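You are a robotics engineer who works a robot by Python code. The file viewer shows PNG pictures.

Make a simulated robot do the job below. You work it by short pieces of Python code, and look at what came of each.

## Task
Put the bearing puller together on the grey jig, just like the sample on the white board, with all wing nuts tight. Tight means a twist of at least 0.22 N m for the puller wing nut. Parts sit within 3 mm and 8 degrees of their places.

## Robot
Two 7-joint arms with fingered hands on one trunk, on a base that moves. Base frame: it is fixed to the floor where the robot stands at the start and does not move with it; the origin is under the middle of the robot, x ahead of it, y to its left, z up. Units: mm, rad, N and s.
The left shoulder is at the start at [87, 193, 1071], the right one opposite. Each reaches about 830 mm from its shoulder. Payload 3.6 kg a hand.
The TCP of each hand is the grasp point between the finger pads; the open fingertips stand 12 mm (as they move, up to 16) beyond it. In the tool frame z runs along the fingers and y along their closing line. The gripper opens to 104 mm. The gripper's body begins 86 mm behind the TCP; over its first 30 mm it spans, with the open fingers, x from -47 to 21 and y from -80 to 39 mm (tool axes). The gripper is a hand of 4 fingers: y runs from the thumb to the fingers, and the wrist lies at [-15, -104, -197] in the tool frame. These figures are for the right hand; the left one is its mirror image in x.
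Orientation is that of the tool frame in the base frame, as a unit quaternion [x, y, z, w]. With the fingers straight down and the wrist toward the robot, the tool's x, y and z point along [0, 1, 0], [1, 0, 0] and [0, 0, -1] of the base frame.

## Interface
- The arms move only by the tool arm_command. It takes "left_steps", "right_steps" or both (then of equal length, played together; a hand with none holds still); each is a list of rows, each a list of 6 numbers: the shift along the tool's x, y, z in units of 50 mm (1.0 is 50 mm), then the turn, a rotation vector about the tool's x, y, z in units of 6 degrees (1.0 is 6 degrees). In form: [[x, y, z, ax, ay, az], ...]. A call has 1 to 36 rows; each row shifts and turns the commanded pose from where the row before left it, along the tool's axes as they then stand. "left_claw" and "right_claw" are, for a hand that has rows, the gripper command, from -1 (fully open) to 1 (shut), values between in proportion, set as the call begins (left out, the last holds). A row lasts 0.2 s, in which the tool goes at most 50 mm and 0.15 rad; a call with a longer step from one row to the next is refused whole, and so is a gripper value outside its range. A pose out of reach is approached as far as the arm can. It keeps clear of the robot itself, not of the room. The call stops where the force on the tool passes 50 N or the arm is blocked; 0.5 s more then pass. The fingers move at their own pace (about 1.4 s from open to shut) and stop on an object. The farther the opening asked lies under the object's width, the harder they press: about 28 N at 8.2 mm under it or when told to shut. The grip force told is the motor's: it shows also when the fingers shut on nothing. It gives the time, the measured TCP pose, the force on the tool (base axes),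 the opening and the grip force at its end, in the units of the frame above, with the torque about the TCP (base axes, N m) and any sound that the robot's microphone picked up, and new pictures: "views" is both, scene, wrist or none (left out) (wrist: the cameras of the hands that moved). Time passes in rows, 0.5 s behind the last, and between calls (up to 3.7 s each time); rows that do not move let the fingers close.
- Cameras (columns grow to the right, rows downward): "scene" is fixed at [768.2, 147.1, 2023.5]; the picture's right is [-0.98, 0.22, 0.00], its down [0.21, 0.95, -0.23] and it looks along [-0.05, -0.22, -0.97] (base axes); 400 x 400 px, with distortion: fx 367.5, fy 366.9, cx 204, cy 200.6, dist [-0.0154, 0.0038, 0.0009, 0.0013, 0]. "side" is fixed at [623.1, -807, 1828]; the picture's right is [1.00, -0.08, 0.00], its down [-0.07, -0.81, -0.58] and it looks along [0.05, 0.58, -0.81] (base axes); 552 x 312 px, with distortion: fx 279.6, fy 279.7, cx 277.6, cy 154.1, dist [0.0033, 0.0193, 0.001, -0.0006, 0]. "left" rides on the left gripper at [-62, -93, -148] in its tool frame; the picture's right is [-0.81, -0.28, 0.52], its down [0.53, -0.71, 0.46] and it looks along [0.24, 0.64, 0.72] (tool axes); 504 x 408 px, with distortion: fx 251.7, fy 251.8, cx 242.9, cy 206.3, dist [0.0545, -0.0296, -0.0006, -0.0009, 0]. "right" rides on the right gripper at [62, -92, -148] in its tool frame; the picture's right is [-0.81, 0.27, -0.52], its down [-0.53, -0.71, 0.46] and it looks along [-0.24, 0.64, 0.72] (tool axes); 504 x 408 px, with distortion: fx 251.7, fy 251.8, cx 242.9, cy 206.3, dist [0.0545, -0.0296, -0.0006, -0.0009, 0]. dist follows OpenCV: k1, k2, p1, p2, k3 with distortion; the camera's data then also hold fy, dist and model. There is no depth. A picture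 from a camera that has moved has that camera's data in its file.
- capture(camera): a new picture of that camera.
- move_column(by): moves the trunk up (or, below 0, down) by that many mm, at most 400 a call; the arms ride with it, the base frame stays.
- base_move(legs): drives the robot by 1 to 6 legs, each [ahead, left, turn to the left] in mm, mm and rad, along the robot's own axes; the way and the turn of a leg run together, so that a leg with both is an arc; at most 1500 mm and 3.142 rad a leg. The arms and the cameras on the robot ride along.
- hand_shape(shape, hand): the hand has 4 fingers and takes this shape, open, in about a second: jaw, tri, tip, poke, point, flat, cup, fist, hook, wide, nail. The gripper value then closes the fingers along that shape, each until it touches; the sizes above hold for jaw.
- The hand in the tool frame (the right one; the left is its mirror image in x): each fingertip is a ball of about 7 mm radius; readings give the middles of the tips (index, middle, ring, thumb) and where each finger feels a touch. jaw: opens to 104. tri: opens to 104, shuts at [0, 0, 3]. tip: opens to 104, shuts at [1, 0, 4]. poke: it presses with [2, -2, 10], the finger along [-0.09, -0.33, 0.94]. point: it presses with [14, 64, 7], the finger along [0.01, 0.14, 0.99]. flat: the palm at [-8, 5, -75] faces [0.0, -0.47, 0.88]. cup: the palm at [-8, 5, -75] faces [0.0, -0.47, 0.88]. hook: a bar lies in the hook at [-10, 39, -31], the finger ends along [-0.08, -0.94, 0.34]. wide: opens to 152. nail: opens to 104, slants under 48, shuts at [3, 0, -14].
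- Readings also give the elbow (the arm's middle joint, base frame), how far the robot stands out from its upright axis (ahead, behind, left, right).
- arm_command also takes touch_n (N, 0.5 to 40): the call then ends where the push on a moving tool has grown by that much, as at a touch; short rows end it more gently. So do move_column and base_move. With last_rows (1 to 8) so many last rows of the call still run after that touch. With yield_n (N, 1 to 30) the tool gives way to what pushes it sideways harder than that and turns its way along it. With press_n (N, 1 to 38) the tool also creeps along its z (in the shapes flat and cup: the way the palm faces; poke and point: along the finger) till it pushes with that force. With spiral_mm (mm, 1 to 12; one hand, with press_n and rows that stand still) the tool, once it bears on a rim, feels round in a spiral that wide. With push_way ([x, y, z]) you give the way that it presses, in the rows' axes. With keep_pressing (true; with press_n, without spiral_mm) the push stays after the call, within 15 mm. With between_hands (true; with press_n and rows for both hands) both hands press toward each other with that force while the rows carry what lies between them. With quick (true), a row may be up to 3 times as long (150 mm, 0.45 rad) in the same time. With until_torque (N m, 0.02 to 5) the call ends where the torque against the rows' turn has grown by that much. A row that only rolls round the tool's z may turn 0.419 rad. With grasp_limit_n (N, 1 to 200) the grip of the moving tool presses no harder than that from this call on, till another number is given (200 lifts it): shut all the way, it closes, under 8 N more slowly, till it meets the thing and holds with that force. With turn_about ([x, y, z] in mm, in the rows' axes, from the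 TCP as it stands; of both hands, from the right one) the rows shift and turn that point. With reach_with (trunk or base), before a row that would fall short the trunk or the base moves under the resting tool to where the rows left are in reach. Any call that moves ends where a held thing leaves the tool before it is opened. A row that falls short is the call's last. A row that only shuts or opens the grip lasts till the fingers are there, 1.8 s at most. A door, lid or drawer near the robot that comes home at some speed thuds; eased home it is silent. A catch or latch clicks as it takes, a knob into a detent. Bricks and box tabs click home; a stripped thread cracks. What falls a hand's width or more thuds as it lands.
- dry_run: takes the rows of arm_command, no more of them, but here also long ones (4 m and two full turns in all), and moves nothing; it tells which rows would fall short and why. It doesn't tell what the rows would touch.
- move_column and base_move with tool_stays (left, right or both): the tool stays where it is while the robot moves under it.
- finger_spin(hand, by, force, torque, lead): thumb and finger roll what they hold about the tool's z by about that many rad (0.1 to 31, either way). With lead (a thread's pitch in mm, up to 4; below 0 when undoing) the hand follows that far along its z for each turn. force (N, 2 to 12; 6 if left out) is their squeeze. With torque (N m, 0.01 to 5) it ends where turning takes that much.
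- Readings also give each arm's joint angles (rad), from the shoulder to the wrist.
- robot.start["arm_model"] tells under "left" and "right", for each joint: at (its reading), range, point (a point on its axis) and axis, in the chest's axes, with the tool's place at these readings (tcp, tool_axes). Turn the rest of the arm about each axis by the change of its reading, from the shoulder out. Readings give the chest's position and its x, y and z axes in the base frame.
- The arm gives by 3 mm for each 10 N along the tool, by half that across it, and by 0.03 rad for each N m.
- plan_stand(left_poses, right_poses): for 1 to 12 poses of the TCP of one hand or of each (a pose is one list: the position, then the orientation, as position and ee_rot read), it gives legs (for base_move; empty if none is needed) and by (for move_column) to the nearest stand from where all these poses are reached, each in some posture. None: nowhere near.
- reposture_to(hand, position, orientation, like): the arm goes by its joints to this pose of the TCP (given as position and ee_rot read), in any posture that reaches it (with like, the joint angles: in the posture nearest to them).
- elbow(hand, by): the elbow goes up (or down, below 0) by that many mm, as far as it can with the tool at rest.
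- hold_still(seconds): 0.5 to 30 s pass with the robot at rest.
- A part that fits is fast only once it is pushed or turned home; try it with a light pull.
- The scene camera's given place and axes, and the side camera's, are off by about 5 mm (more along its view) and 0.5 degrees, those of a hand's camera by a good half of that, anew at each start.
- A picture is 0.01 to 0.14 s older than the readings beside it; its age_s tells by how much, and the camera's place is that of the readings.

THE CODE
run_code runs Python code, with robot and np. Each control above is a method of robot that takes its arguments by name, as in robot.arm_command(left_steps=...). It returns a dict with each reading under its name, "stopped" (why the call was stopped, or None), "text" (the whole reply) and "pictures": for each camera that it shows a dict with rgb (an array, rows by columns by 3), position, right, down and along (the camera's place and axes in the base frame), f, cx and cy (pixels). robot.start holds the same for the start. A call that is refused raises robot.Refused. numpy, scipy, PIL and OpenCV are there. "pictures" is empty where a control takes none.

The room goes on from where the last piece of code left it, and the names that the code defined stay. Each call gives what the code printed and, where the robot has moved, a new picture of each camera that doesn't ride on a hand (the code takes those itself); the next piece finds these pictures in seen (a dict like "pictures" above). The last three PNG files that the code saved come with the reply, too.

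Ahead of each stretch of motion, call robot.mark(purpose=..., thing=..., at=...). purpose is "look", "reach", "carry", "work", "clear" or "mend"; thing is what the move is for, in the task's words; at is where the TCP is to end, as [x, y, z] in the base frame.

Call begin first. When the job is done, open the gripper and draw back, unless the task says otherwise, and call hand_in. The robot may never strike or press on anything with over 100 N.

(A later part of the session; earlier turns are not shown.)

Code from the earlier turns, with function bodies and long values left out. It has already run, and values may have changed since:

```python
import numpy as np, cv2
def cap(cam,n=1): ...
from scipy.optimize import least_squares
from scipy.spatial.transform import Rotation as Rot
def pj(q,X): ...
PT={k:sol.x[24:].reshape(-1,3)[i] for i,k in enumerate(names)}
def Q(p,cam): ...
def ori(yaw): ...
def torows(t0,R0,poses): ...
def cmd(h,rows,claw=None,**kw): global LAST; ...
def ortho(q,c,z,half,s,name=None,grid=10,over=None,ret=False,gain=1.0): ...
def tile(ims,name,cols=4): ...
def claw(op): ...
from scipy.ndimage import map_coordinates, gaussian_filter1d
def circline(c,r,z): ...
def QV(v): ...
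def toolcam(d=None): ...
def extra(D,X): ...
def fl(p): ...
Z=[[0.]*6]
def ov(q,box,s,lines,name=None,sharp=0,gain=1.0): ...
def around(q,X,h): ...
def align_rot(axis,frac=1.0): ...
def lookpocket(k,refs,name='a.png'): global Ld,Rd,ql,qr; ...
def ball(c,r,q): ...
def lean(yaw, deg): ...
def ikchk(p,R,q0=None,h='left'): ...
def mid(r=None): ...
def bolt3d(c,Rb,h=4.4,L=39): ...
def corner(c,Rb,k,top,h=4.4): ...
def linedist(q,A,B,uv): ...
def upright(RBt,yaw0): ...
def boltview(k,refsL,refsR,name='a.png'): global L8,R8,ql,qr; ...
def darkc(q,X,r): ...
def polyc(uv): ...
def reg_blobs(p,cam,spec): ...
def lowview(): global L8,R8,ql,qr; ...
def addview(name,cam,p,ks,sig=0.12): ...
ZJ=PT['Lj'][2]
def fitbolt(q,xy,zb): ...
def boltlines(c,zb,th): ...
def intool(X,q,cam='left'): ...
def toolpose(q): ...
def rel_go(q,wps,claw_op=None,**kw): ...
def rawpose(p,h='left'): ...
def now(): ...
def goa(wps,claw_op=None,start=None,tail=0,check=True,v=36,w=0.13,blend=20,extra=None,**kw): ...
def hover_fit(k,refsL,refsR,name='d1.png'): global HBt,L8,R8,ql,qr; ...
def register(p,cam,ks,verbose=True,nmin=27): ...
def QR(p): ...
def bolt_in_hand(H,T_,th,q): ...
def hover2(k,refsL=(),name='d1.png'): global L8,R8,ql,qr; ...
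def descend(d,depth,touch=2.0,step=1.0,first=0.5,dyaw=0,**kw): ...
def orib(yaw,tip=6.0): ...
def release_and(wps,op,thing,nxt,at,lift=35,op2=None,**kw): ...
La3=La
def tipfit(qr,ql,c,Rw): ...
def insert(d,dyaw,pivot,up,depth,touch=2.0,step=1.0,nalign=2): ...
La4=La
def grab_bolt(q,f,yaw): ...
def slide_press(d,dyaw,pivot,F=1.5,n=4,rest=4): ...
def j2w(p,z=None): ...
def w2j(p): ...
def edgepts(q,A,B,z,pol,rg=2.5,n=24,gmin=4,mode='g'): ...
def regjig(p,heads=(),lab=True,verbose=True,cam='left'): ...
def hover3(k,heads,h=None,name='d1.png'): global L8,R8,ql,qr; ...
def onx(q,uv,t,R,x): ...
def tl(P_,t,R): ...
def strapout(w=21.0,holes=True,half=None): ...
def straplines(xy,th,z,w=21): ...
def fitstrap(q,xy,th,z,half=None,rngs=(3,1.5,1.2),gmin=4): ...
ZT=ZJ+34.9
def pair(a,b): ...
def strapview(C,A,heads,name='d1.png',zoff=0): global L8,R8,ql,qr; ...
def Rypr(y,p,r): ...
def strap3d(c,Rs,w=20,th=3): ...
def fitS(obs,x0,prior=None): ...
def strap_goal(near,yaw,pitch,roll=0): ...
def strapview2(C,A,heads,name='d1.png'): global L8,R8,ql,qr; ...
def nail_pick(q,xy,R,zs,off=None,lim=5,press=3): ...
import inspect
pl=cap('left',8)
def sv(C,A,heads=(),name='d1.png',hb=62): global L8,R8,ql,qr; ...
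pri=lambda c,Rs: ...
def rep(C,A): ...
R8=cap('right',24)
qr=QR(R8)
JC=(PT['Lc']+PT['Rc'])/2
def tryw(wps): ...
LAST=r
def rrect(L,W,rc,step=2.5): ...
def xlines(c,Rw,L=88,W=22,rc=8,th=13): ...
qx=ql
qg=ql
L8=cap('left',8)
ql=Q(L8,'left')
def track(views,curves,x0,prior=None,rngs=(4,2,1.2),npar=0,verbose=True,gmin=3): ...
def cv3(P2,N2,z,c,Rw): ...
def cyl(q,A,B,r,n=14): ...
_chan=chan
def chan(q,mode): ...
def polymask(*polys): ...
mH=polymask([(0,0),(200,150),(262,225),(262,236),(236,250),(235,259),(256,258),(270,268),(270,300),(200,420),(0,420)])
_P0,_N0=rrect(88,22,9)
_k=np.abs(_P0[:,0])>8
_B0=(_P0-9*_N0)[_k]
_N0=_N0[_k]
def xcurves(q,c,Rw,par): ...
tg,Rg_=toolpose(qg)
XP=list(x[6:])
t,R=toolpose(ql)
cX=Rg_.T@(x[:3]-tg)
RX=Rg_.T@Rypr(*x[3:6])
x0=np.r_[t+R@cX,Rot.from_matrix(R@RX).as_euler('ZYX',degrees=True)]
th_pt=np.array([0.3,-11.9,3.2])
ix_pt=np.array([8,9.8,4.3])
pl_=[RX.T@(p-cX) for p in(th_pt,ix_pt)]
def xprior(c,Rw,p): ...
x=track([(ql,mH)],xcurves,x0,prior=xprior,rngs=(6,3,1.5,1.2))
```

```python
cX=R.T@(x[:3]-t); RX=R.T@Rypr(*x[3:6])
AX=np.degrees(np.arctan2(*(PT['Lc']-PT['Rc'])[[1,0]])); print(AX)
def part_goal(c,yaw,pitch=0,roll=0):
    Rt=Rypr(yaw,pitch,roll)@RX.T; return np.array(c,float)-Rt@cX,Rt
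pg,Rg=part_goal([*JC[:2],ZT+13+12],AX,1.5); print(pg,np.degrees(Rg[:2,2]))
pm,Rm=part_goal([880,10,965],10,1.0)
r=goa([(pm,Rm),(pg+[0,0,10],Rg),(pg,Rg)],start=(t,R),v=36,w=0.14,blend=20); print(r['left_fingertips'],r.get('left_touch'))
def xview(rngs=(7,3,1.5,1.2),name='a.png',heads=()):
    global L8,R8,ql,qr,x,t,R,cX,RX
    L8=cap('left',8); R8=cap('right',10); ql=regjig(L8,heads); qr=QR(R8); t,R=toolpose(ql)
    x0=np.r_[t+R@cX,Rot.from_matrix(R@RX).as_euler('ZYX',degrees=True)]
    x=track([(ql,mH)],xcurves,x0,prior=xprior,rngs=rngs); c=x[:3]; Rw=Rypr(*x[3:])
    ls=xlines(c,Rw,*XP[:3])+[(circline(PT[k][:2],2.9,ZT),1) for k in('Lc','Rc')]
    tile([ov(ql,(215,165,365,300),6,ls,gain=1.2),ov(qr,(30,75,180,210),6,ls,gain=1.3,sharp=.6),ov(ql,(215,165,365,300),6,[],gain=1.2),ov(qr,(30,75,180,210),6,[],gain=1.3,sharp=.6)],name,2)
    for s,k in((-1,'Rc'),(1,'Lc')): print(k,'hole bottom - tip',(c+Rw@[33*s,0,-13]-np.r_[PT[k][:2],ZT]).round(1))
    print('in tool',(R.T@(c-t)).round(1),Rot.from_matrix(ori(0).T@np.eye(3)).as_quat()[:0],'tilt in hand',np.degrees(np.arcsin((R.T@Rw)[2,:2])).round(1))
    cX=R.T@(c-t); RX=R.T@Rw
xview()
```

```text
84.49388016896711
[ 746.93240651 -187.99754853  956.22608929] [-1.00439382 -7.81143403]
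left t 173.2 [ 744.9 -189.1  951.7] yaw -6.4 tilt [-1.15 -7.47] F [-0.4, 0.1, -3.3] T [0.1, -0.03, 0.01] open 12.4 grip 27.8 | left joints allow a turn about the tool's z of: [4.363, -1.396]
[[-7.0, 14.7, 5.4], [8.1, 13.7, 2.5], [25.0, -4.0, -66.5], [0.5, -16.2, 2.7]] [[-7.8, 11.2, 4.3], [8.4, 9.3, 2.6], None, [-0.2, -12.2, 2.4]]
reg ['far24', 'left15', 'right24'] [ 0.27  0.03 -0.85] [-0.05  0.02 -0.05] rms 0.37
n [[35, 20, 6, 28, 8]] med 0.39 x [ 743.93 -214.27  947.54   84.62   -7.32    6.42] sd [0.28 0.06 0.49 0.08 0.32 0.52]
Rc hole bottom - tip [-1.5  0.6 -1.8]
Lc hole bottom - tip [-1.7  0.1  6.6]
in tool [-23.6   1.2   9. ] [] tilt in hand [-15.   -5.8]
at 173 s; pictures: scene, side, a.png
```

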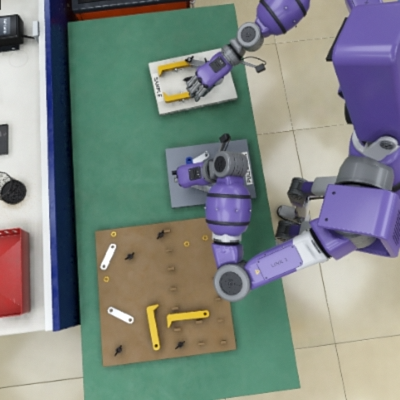

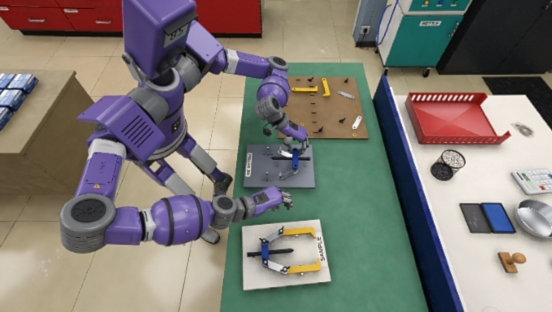

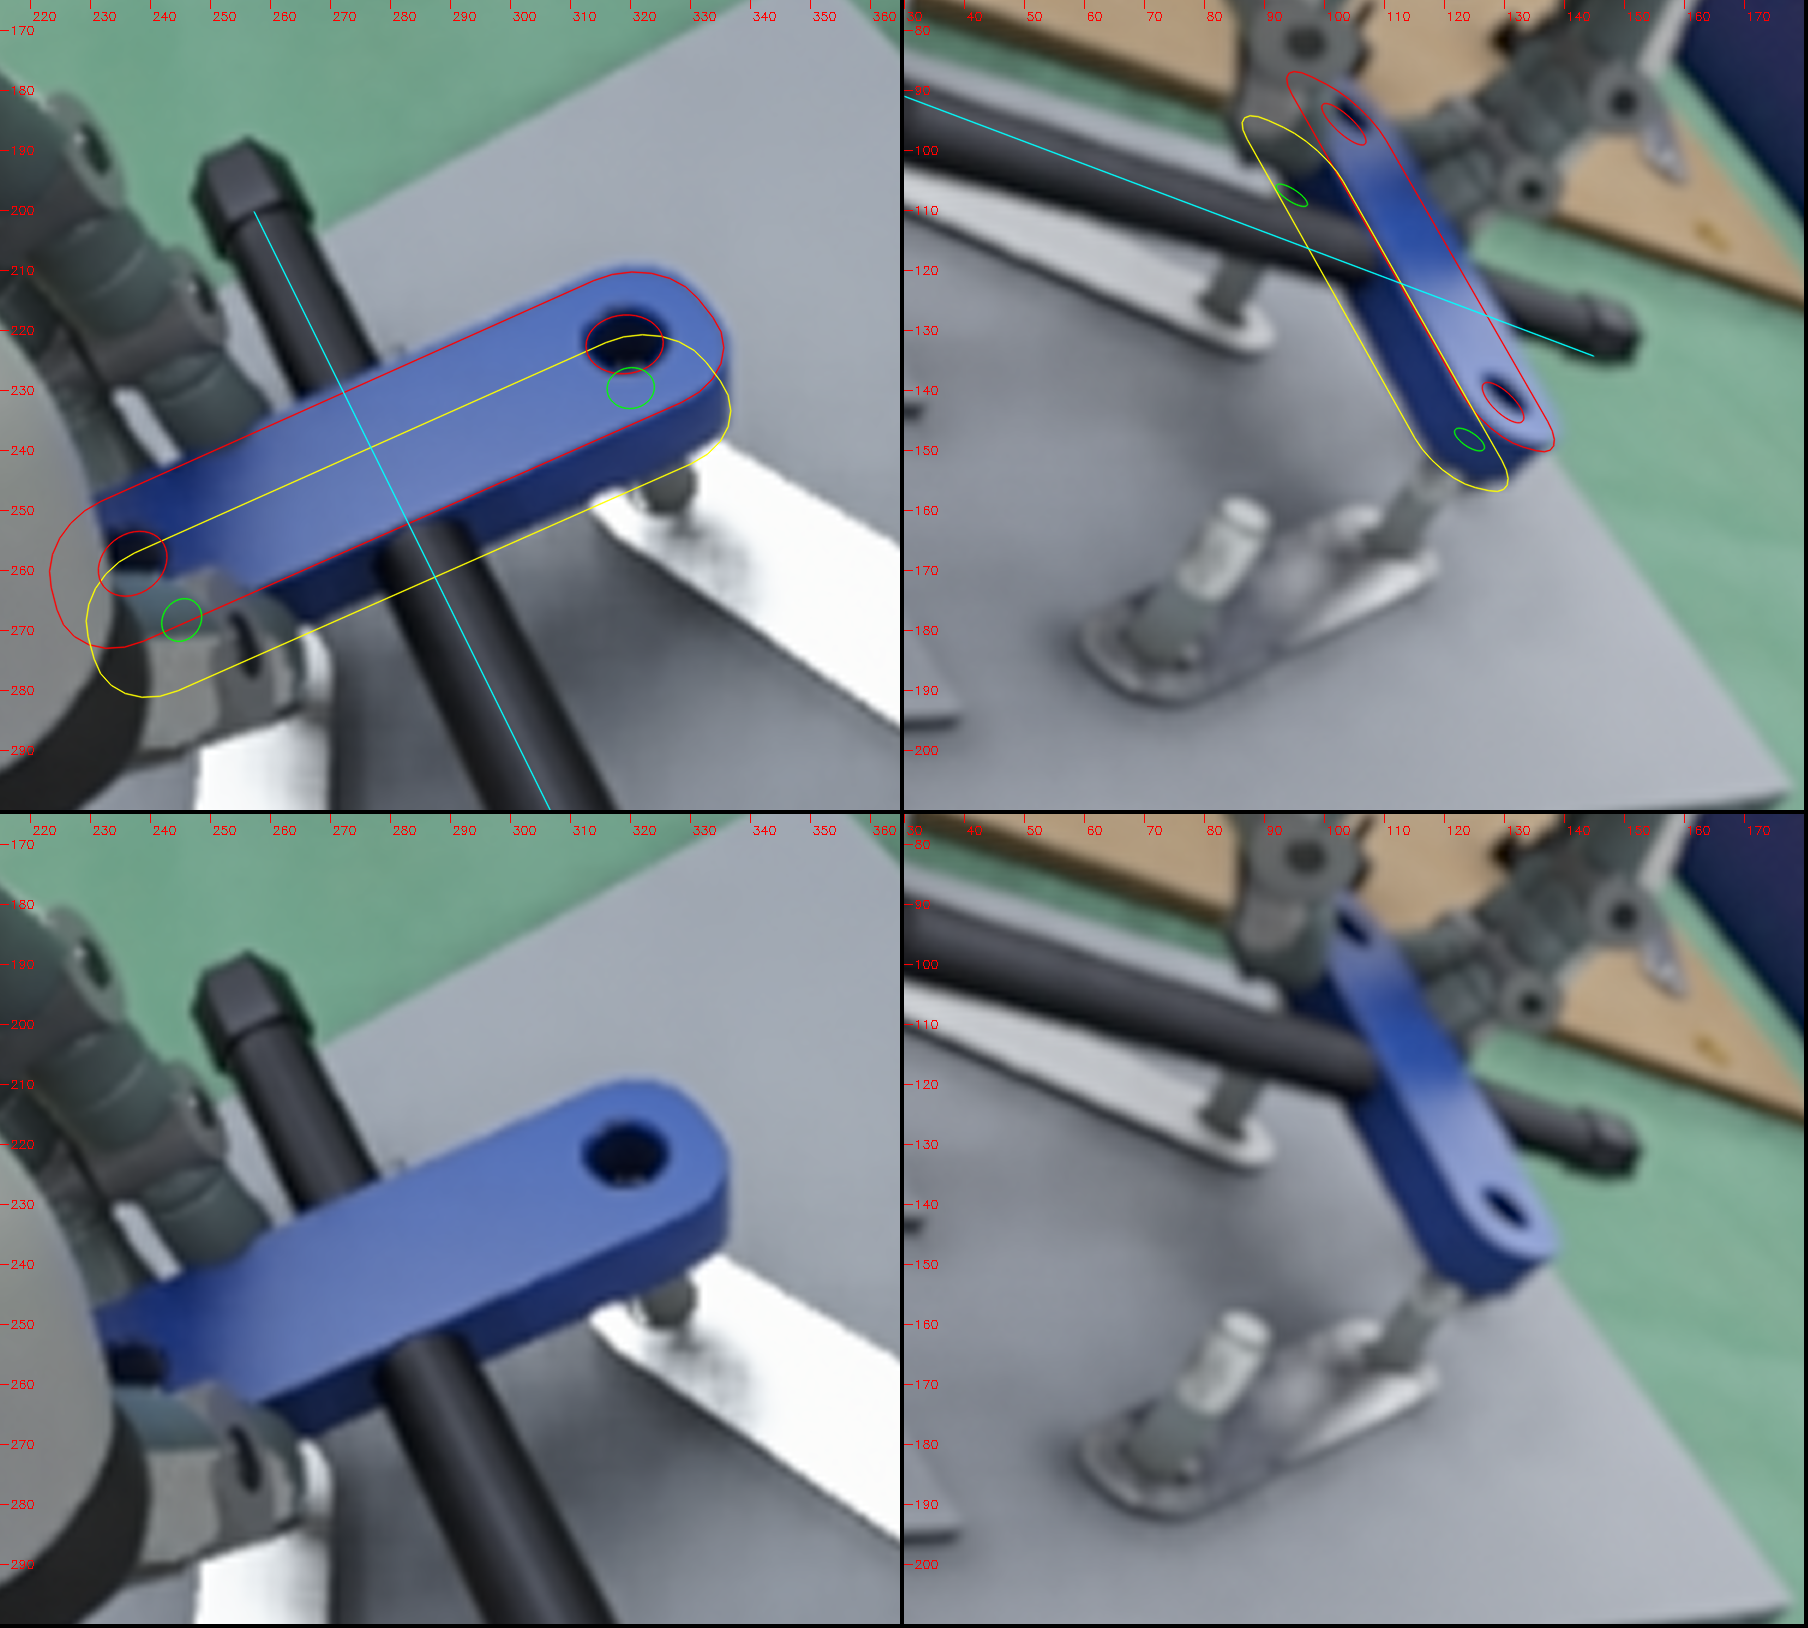

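```python
mR=polymask([(80,60),(101,60),(100,102),(92,108),(80,105)],[(108,85),(160,60),(165,115),(125,120),(120,112)])
wk=lambda c,Rw,p: list((R.T@(c+Rw@pl_[0]-t)-th_pt)/[3,1.5,4])
x=track([(ql,mH),(qr,mR)],xcurves,x,prior=wk,rngs=(3,2,1.5,1.2)); 
def xshow(name='a.png'):
    c=x[:3]; Rw=Rypr(*x[3:]); ls=xlines(c,Rw,*XP[:3])+[(circline(PT[k][:2],2.9,ZT),1) for k in('Lc','Rc')]
    tile([ov(ql,(215,165,365,300),6,ls,gain=1.2),ov(qr,(30,75,180,210),6,ls,gain=1.3,sharp=.6)],name,2)
    for s,k in((-1,'Rc'),(1,'Lc')): print(k,'hole bottom - tip',(c+Rw@[33*s,0,-13]-np.r_[PT[k][:2],ZT]).round(1))
    print('in tool',(R.T@(c-t)).round(1),'tilt in hand',np.degrees(np.arcsin((R.T@Rw)[2,:2])).round(1))
    for nm,tp in zip(('index','middle','thumb'),np.array(LAST['left_fingertips'])[[0,1,3]]): print(nm,(Rw.T@(t+R@tp-c)).round(1))
xshow()
R8b=cap('right',24); qr=QR(R8b)
tile([ov(qr,(100,130,145,175),18,[],gain=1.4,sharp=1),ov(ql,(300,205,345,260),15,[],gain=1.8,sharp=.5)],'b.png',2)
```

```text
n [[33, 20, 5, 28, 8], [46, 20, 14, 23, 8]] med 0.7 x [ 743.14 -214.39  949.99   84.9    -7.96    1.69] sd [0.1  0.06 0.12 0.06 0.21 0.15]
Rc hole bottom - tip [-1.1  0.6  0.2]
Lc hole bottom - tip [-1.6  0.   9.4]
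in tool [-24.1   0.4   6.6] tilt in hand [-15.6  -1.2]
index [ 16.5 -14.8  -3. ]
middle [ 31.9 -14.2  -4.3]
thumb [25.2 16.  -3.3]
at 173 s; pictures: a.png, b.png
```

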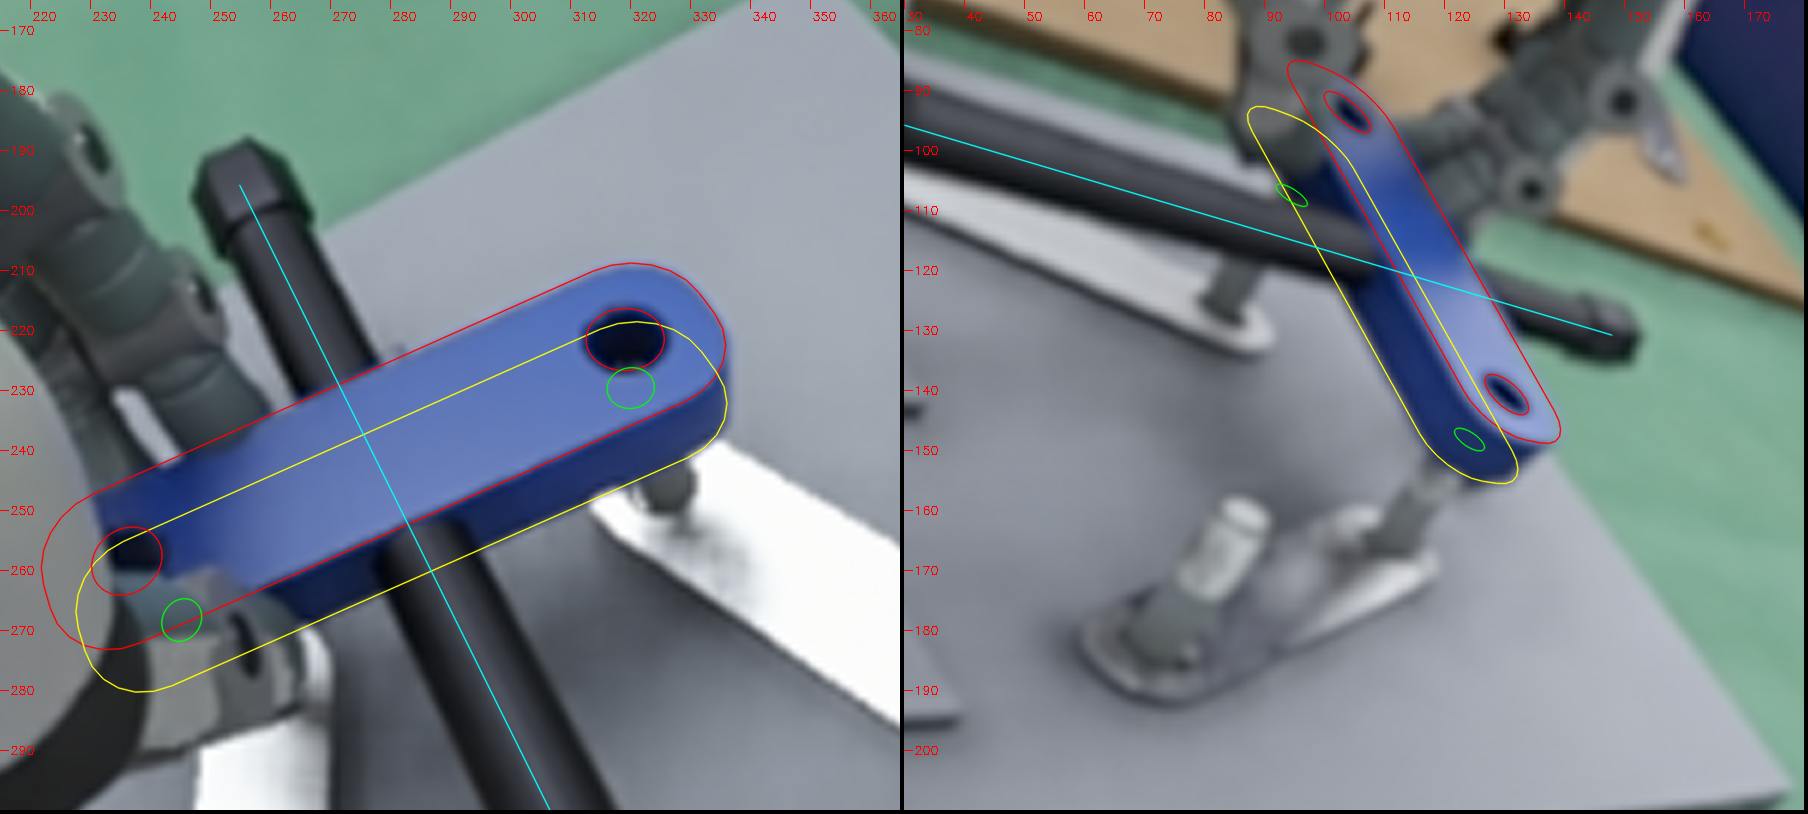

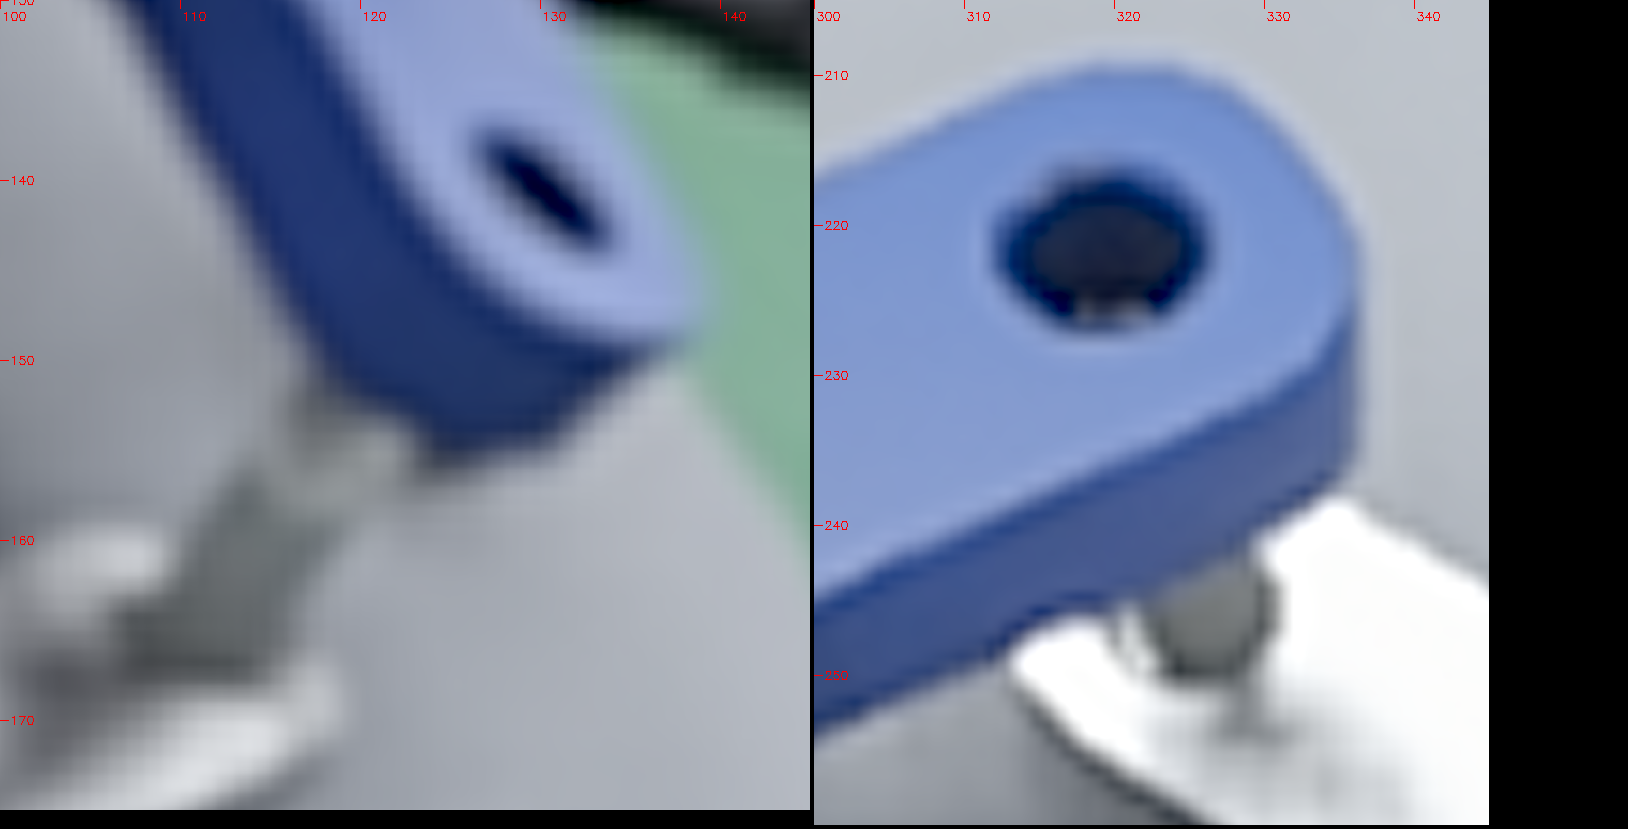

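```python
cX=R.T@(x[:3]-t); RX=R.T@Rypr(*x[3:6])
def xgoal(a,pitch,roll=0,yaw=None):
    yaw=AX if yaw is None else yaw
    Rw=Rypr(yaw,pitch,roll); return part_goal(np.array(a)-Rw@[-33,0,-13],yaw,pitch,roll)
a0=np.r_[PT['Rc'][:2],ZT]
P=[xgoal(a0+[-0.4,0.3,-0.2],-6,1),xgoal(a0+[0,0,-0.8],-3.5,0.5),xgoal(a0+[0,0,-1.0],-2.5,0)]
test=P+[xgoal(a0+[0,0,-5],4,0),xgoal(a0+[0,0,-30],4,0)]
print(robot.dry_run(left_steps=torows(t,R,test))['text'][:300], LAST['left_joint angles'])
for p,Rr in P: print(p.round(1),np.degrees(Rr[:2,2]).round(1))
r=cmd('left',torows(t,R,P)); print(r['left_fingertips'],r.get('left_touch'),r['left_joint angles'])
def xlook(rngs=(5,3,1.5,1.2)):
    global L8,R8,ql,qr,x,t,R,cX,RX
    L8=cap('left',8); R8=cap('right',12); ql=regjig(L8,()); qr=QR(R8); t,R=toolpose(ql)
    x0=np.r_[t+R@cX,Rot.from_matrix(R@RX).as_euler('ZYX',degrees=True)]
    u=pj(qr,t)[0]-[108,95]; mR=polymask(np.array([(80,60),(101,60),(100,102),(92,108),(80,105)])+u,np.array([(108,85),(160,60),(165,115),(125,120),(120,112)])+u)
    x=track([(ql,mH),(qr,mR)],xcurves,x0,prior=wk,rngs=rngs); xshow(); cX=R.T@(x[:3]-t); RX=R.T@Rypr(*x[3:6])
print(pj(qr,t)); xlook()
```

```text
every row is in reach
left fingertips at the last pose, as now bent (base frame): [[761.0, -198.0, 909.0], [762.0, -181.0, 906.0], [747.0, -141.0, 965.0], [731.0, -186.0, 908.0]] [1.384, 0.773, -1.084, 2.218, 0.567, -1.778, 1.613]
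[ 746.5 -189.3  951. ] [-0.7 -9.5]
[ 746.8 -188.9  948. ] [ -0.5 -12. ]
[ 746.8 -188.6  946.8] [ -0.1 -13. ]
left t 174.3 [ 747.5 -187.3  946.8] yaw -6.8 tilt [ -0.21 -12.81] F [-1.1, 0.3, -3.4] T [0.1, -0.06, -0.01] open 12.3 grip 27.8 | left joints allow a turn about the tool's z of: [4.363, -1.396]
[[-7.0, 14.7, 5.4], [8.1, 13.7, 2.5], [25.0, -4.0, -66.5], [0.5, -16.2, 2.7]] [[-7.9, 10.0, 5.5], [8.7, 9.9, 3.2], None, [0.1, -12.1, 3.1]] [1.318, 0.84, -1.065, 2.26, 0.51, -1.658, 1.649]
[[107.07680535  99.25783983]]
reg ['far23', 'left16', 'near13', 'right24'] [-4.94  1.61  0.63] [-0.13  1.11 -0.81] rms 174.89
n [[35, 20, 4, 28, 8], [39, 19, 12, 22, 3]] med 0.65 x [ 7.4545e+02 -2.1154e+02  9.4559e+02  8.5200e+01 -4.0000e+00  1.3000e-01] sd [0.15 0.07 0.16 0.07 0.27 0.21]
Rc hole bottom - tip [ 1.7  2.3 -2. ]
Lc hole bottom - tip [0.8 2.2 2.6]
in tool [-24.2   1.4   7.9] tilt in hand [-18.3  -0.4]
index [ 16.7 -13.9  -2.8]
middle [ 32.  -13.4  -4.8]
thumb [25.6 16.8 -3.1]
at 174 s; pictures: scene, side, a.png
```

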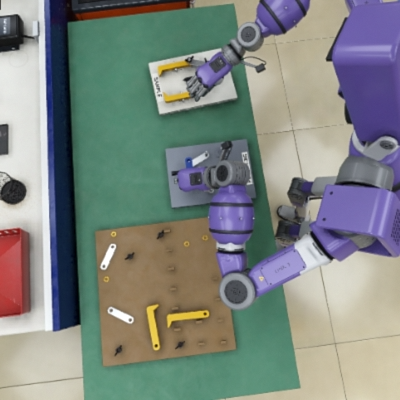

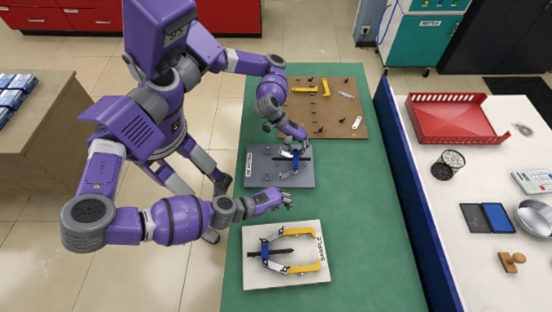

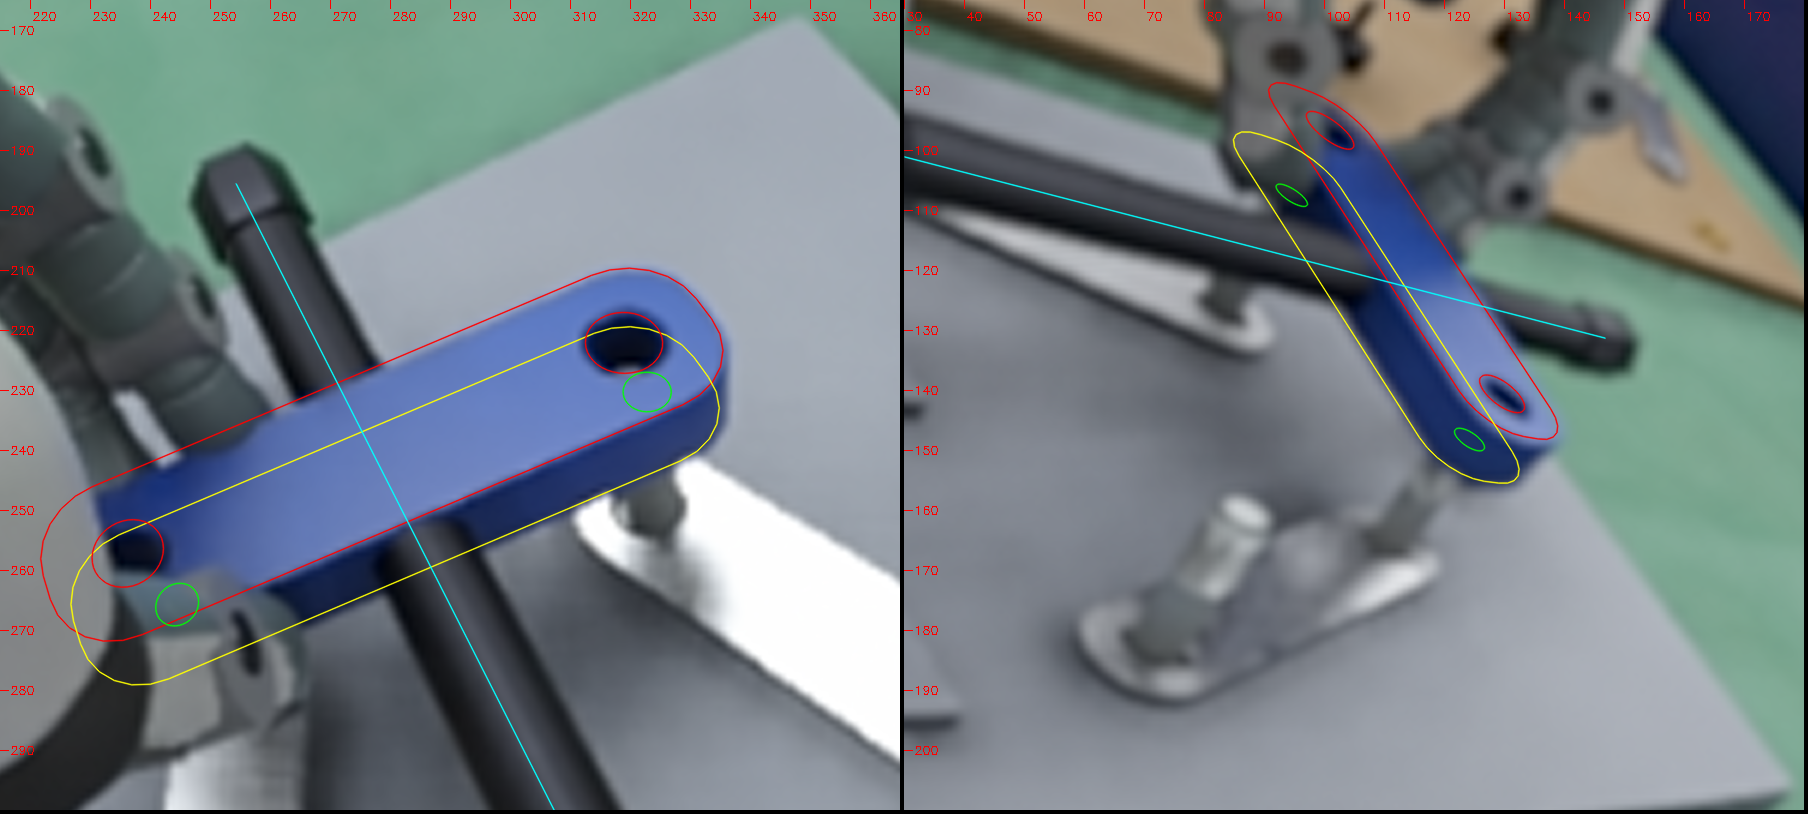

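```python
_edgepts=edgepts
def edgepts(q,A,B,z,*a,**k):
    e=_edgepts(q,A,B,z,*a,**k); out=[]
    for x_ in e:
        v=np.array(j2w(x_[0],z)).ravel()-q['position']
        if v@q['along']/np.linalg.norm(v)>np.cos(np.radians(53)): out.append(x_)
    return out
ql=regjig(L8,()); t,R=toolpose(ql)
u=pj(qr,t)[0]-[107,99]; mR=polymask(np.array([(80,60),(101,60),(100,102),(92,108),(80,105)])+u,np.array([(108,85),(160,60),(165,115),(125,120),(120,112)])+u)
x=track([(ql,mH),(qr,mR)],xcurves,x,prior=wk,rngs=(4,2,1.5,1.2)); xshow(); cX=R.T@(x[:3]-t); RX=R.T@Rypr(*x[3:6])
```

```text
reg ['far22', 'left15', 'right24'] [0.67 0.3  0.27] [-0.    0.04  0.06] rms 0.3
n [[34, 20, 5, 28, 8], [43, 20, 13, 23, 6]] med 0.76 x [ 7.4498e+02 -2.1344e+02  9.4621e+02  8.5130e+01 -3.9400e+00  6.3000e-01] sd [0.1  0.06 0.12 0.07 0.23 0.16]
Rc hole bottom - tip [ 1.   0.4 -1.4]
Lc hole bottom - tip [0.3 0.3 3.2]
in tool [-24.1   0.6   7.2] tilt in hand [-17.   -1.4]
index [ 16.5 -14.7  -2.7]
middle [ 31.8 -14.3  -4.4]
thumb [25.4 15.9 -3.4]
at 174 s; pictures: a.png
```

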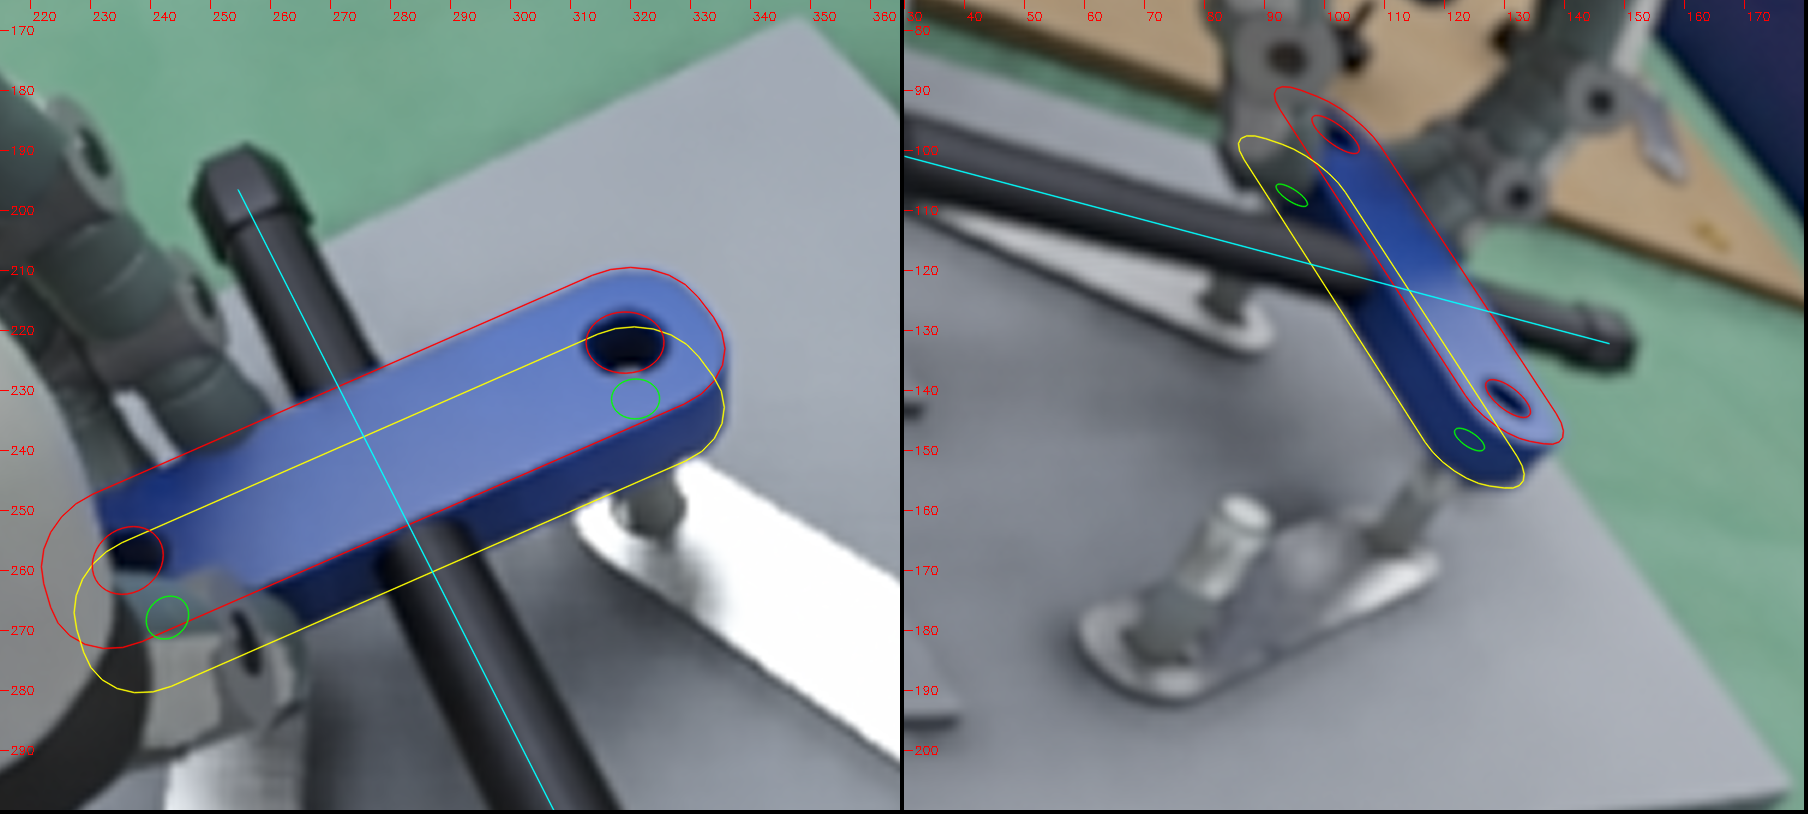

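```python
a0=np.r_[PT['Rc'][:2],ZT]+[0.1,0,0]
P=[xgoal(a0+[0.2,0.1,-1.6],-2.5,0.3),xgoal(a0+[0,0,-2.2],-0.8,0),xgoal(a0+[0,0,-4],0.3)]+[xgoal(a0+[0,0,-k],0.5+k*0.05) for k in (7,11,15,19,23,27,30,32.5,34.5)]
r=cmd('left',torows(t,R,P),touch_n=4); print(r['left_fingertips'],r.get('left_touch'))
xlook()
```

```text
left t 177.1 [ 745.9 -187.1  915.2] yaw -7.3 tilt [ -0.22 -18.64] F [1.1, -1.4, -3.1] T [0.09, 0.0, 0.03] open 12.6 grip 28.6 | left joints allow a turn about the tool's z of: [1.047, -1.396] / stopped in row 11 (left hand): the force on the tool changed by as much as was asked; the commanded pose now lies on the row's line, as far along as the tool got
[[-7.3, 14.0, 4.8], [9.6, 13.7, 2.9], [25.0, -4.0, -66.5], [1.1, -15.3, 3.3]] [[-6.8, 10.1, 4.2], [8.8, 9.4, 3.1], None, [1.9, -12.6, 2.7]]
reg ['far24', 'left16', 'right23'] [ 0.41 -0.06  0.14] [-0.02  0.02  0.07] rms 0.3
n [[31, 17, 2, 28, 5], [31, 17, 12, 21, 2]] med 0.36 x [ 7.4417e+02 -2.1195e+02  9.1537e+02  8.3220e+01  8.4000e-01  3.1000e-01] sd [0.1  0.07 0.14 0.07 0.2  0.19]
Rc hole bottom - tip [ -0.9   0.8 -29.5]
Lc hole bottom - tip [  0.6   0.7 -30.4]
in tool [-23.    0.5   8.8] tilt in hand [-18.1  -2.3]
index [ 16.  -13.7  -0.5]
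middle [ 32.6 -13.8  -3.9]
thumb [24.8 15.4 -3. ]
at 177 s; pictures: scene, side, a.png
```

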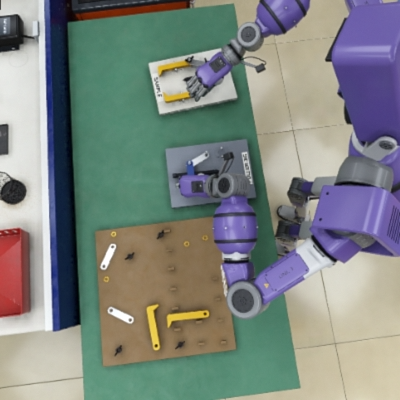

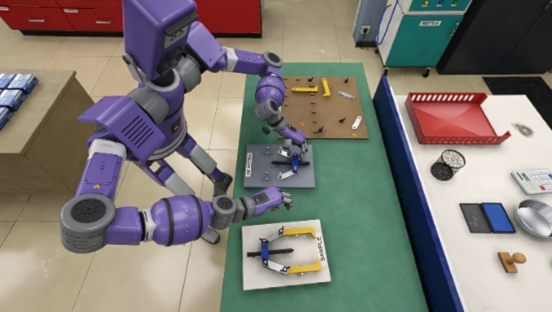

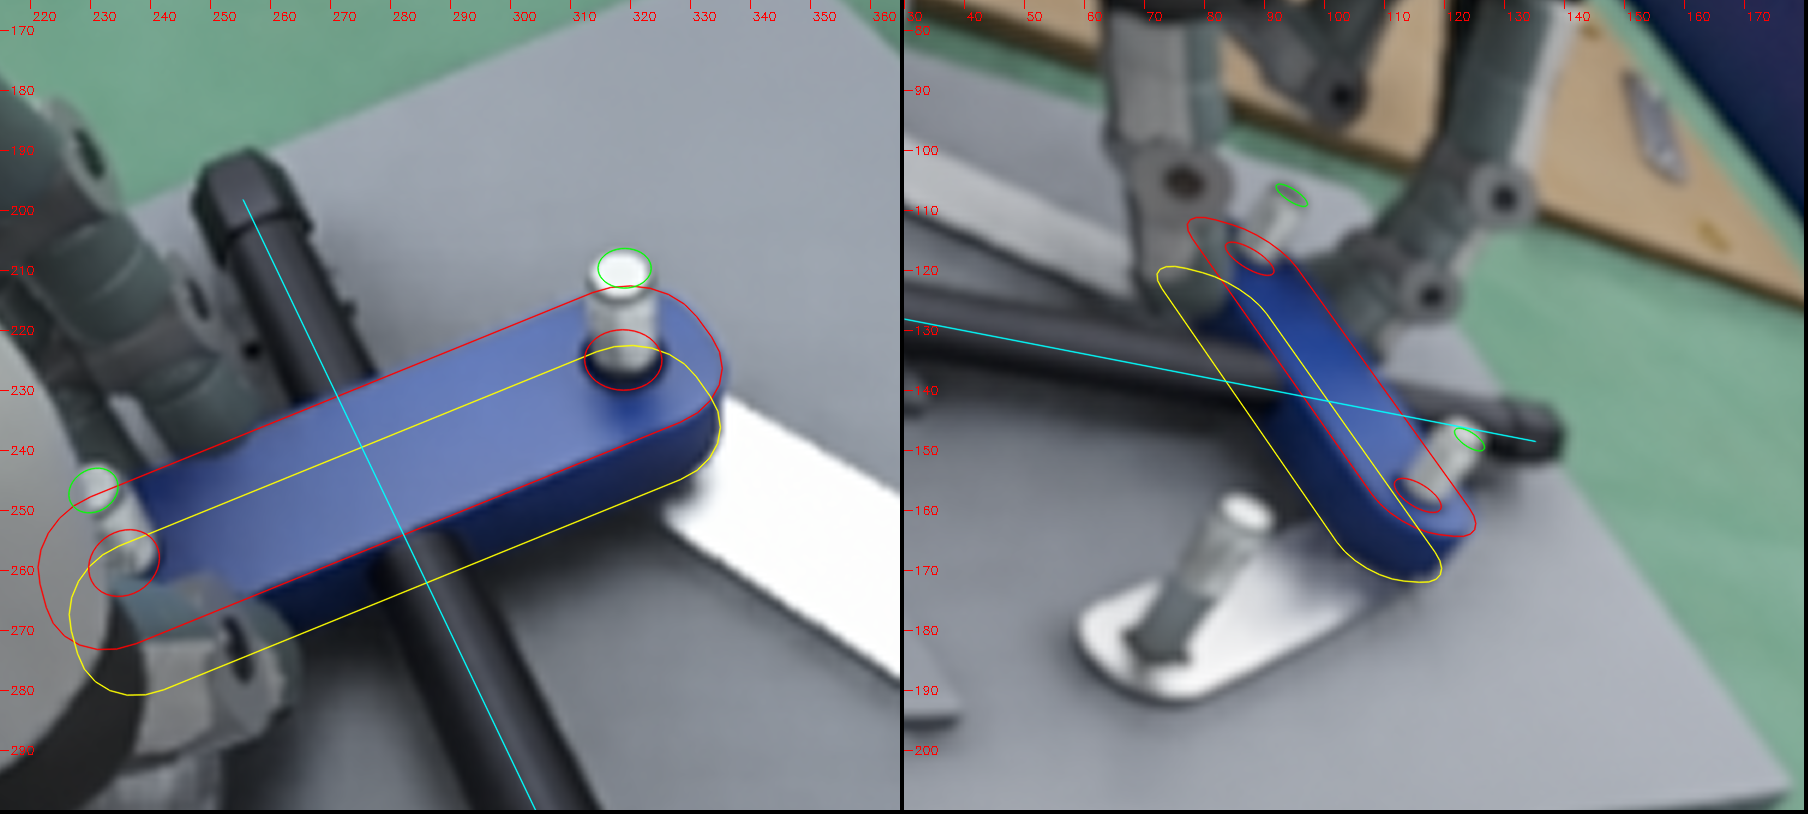

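```python
t,R=now(); robot.mark(purpose='clear',thing='crosshead',at=fl(t+[0,0,50]))
r=cmd('left',Z,claw=claw(36)); print(r['left_fingertips'])
L8=cap('left',8); R8=cap('right',12); ql=regjig(L8,()); qr=QR(R8)
x=track([(ql,mH)],xcurves,x,prior=lambda c,Rw,p:[Rw[2,0]/0.02,Rw[2,1]/0.02],rngs=(3,2,1.2))
qa=Q(La3,'left'); q4_=Q(La4,'left')
tile([ortho(q4_,[945,215,0],904,(45,80),6),ortho(qa,[850,225,0],904,(80,45),5)],'a.png',2)
qj=regjig(pl,heads=['Rj'])
tile([ortho(qj,j2w([-115,0],0).ravel(),ZJ+3,(60,95),4.5,gain=1.2),ortho(qj,j2w([-115,0],0).ravel(),ZJ+14,(60,95),4.5,gain=1.2)],'b.png',2)
```

```text
left t 178.7 [ 745.9 -187.1  914.6] yaw -7.4 tilt [ -0.17 -18.89] F [-0.2, 0.2, 0.3] T [0.0, -0.03, -0.02] open 35.6 grip 0.2 | left joints allow a turn about the tool's z of: [1.047, -1.396]
[[-8.1, 25.6, 4.0], [8.1, 24.8, 4.4], [25.4, -7.1, -56.1], [-0.2, -26.6, 3.6]]
reg ['far21', 'left14', 'right23'] [ 0.33 -0.75  0.17] [ 0.03  0.02 -0.03] rms 0.23
n [[32, 16, 4, 28, 7]] med 0.27 x [ 7.4461e+02 -2.1249e+02  9.1413e+02  8.3240e+01  1.0000e-02 -3.2000e-01] sd [0.31 0.14 0.51 0.1  0.4  0.56]
reg ['far31', 'left36', 'near40', 'right19', 'l140', 'l28', 'l340', 'l48'] [-0.12 -0.08 -1.2 ] [ 0.    0.07 -0.02] rms 0.34
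at 179 s; pictures: scene, side, a.png, b.png
```

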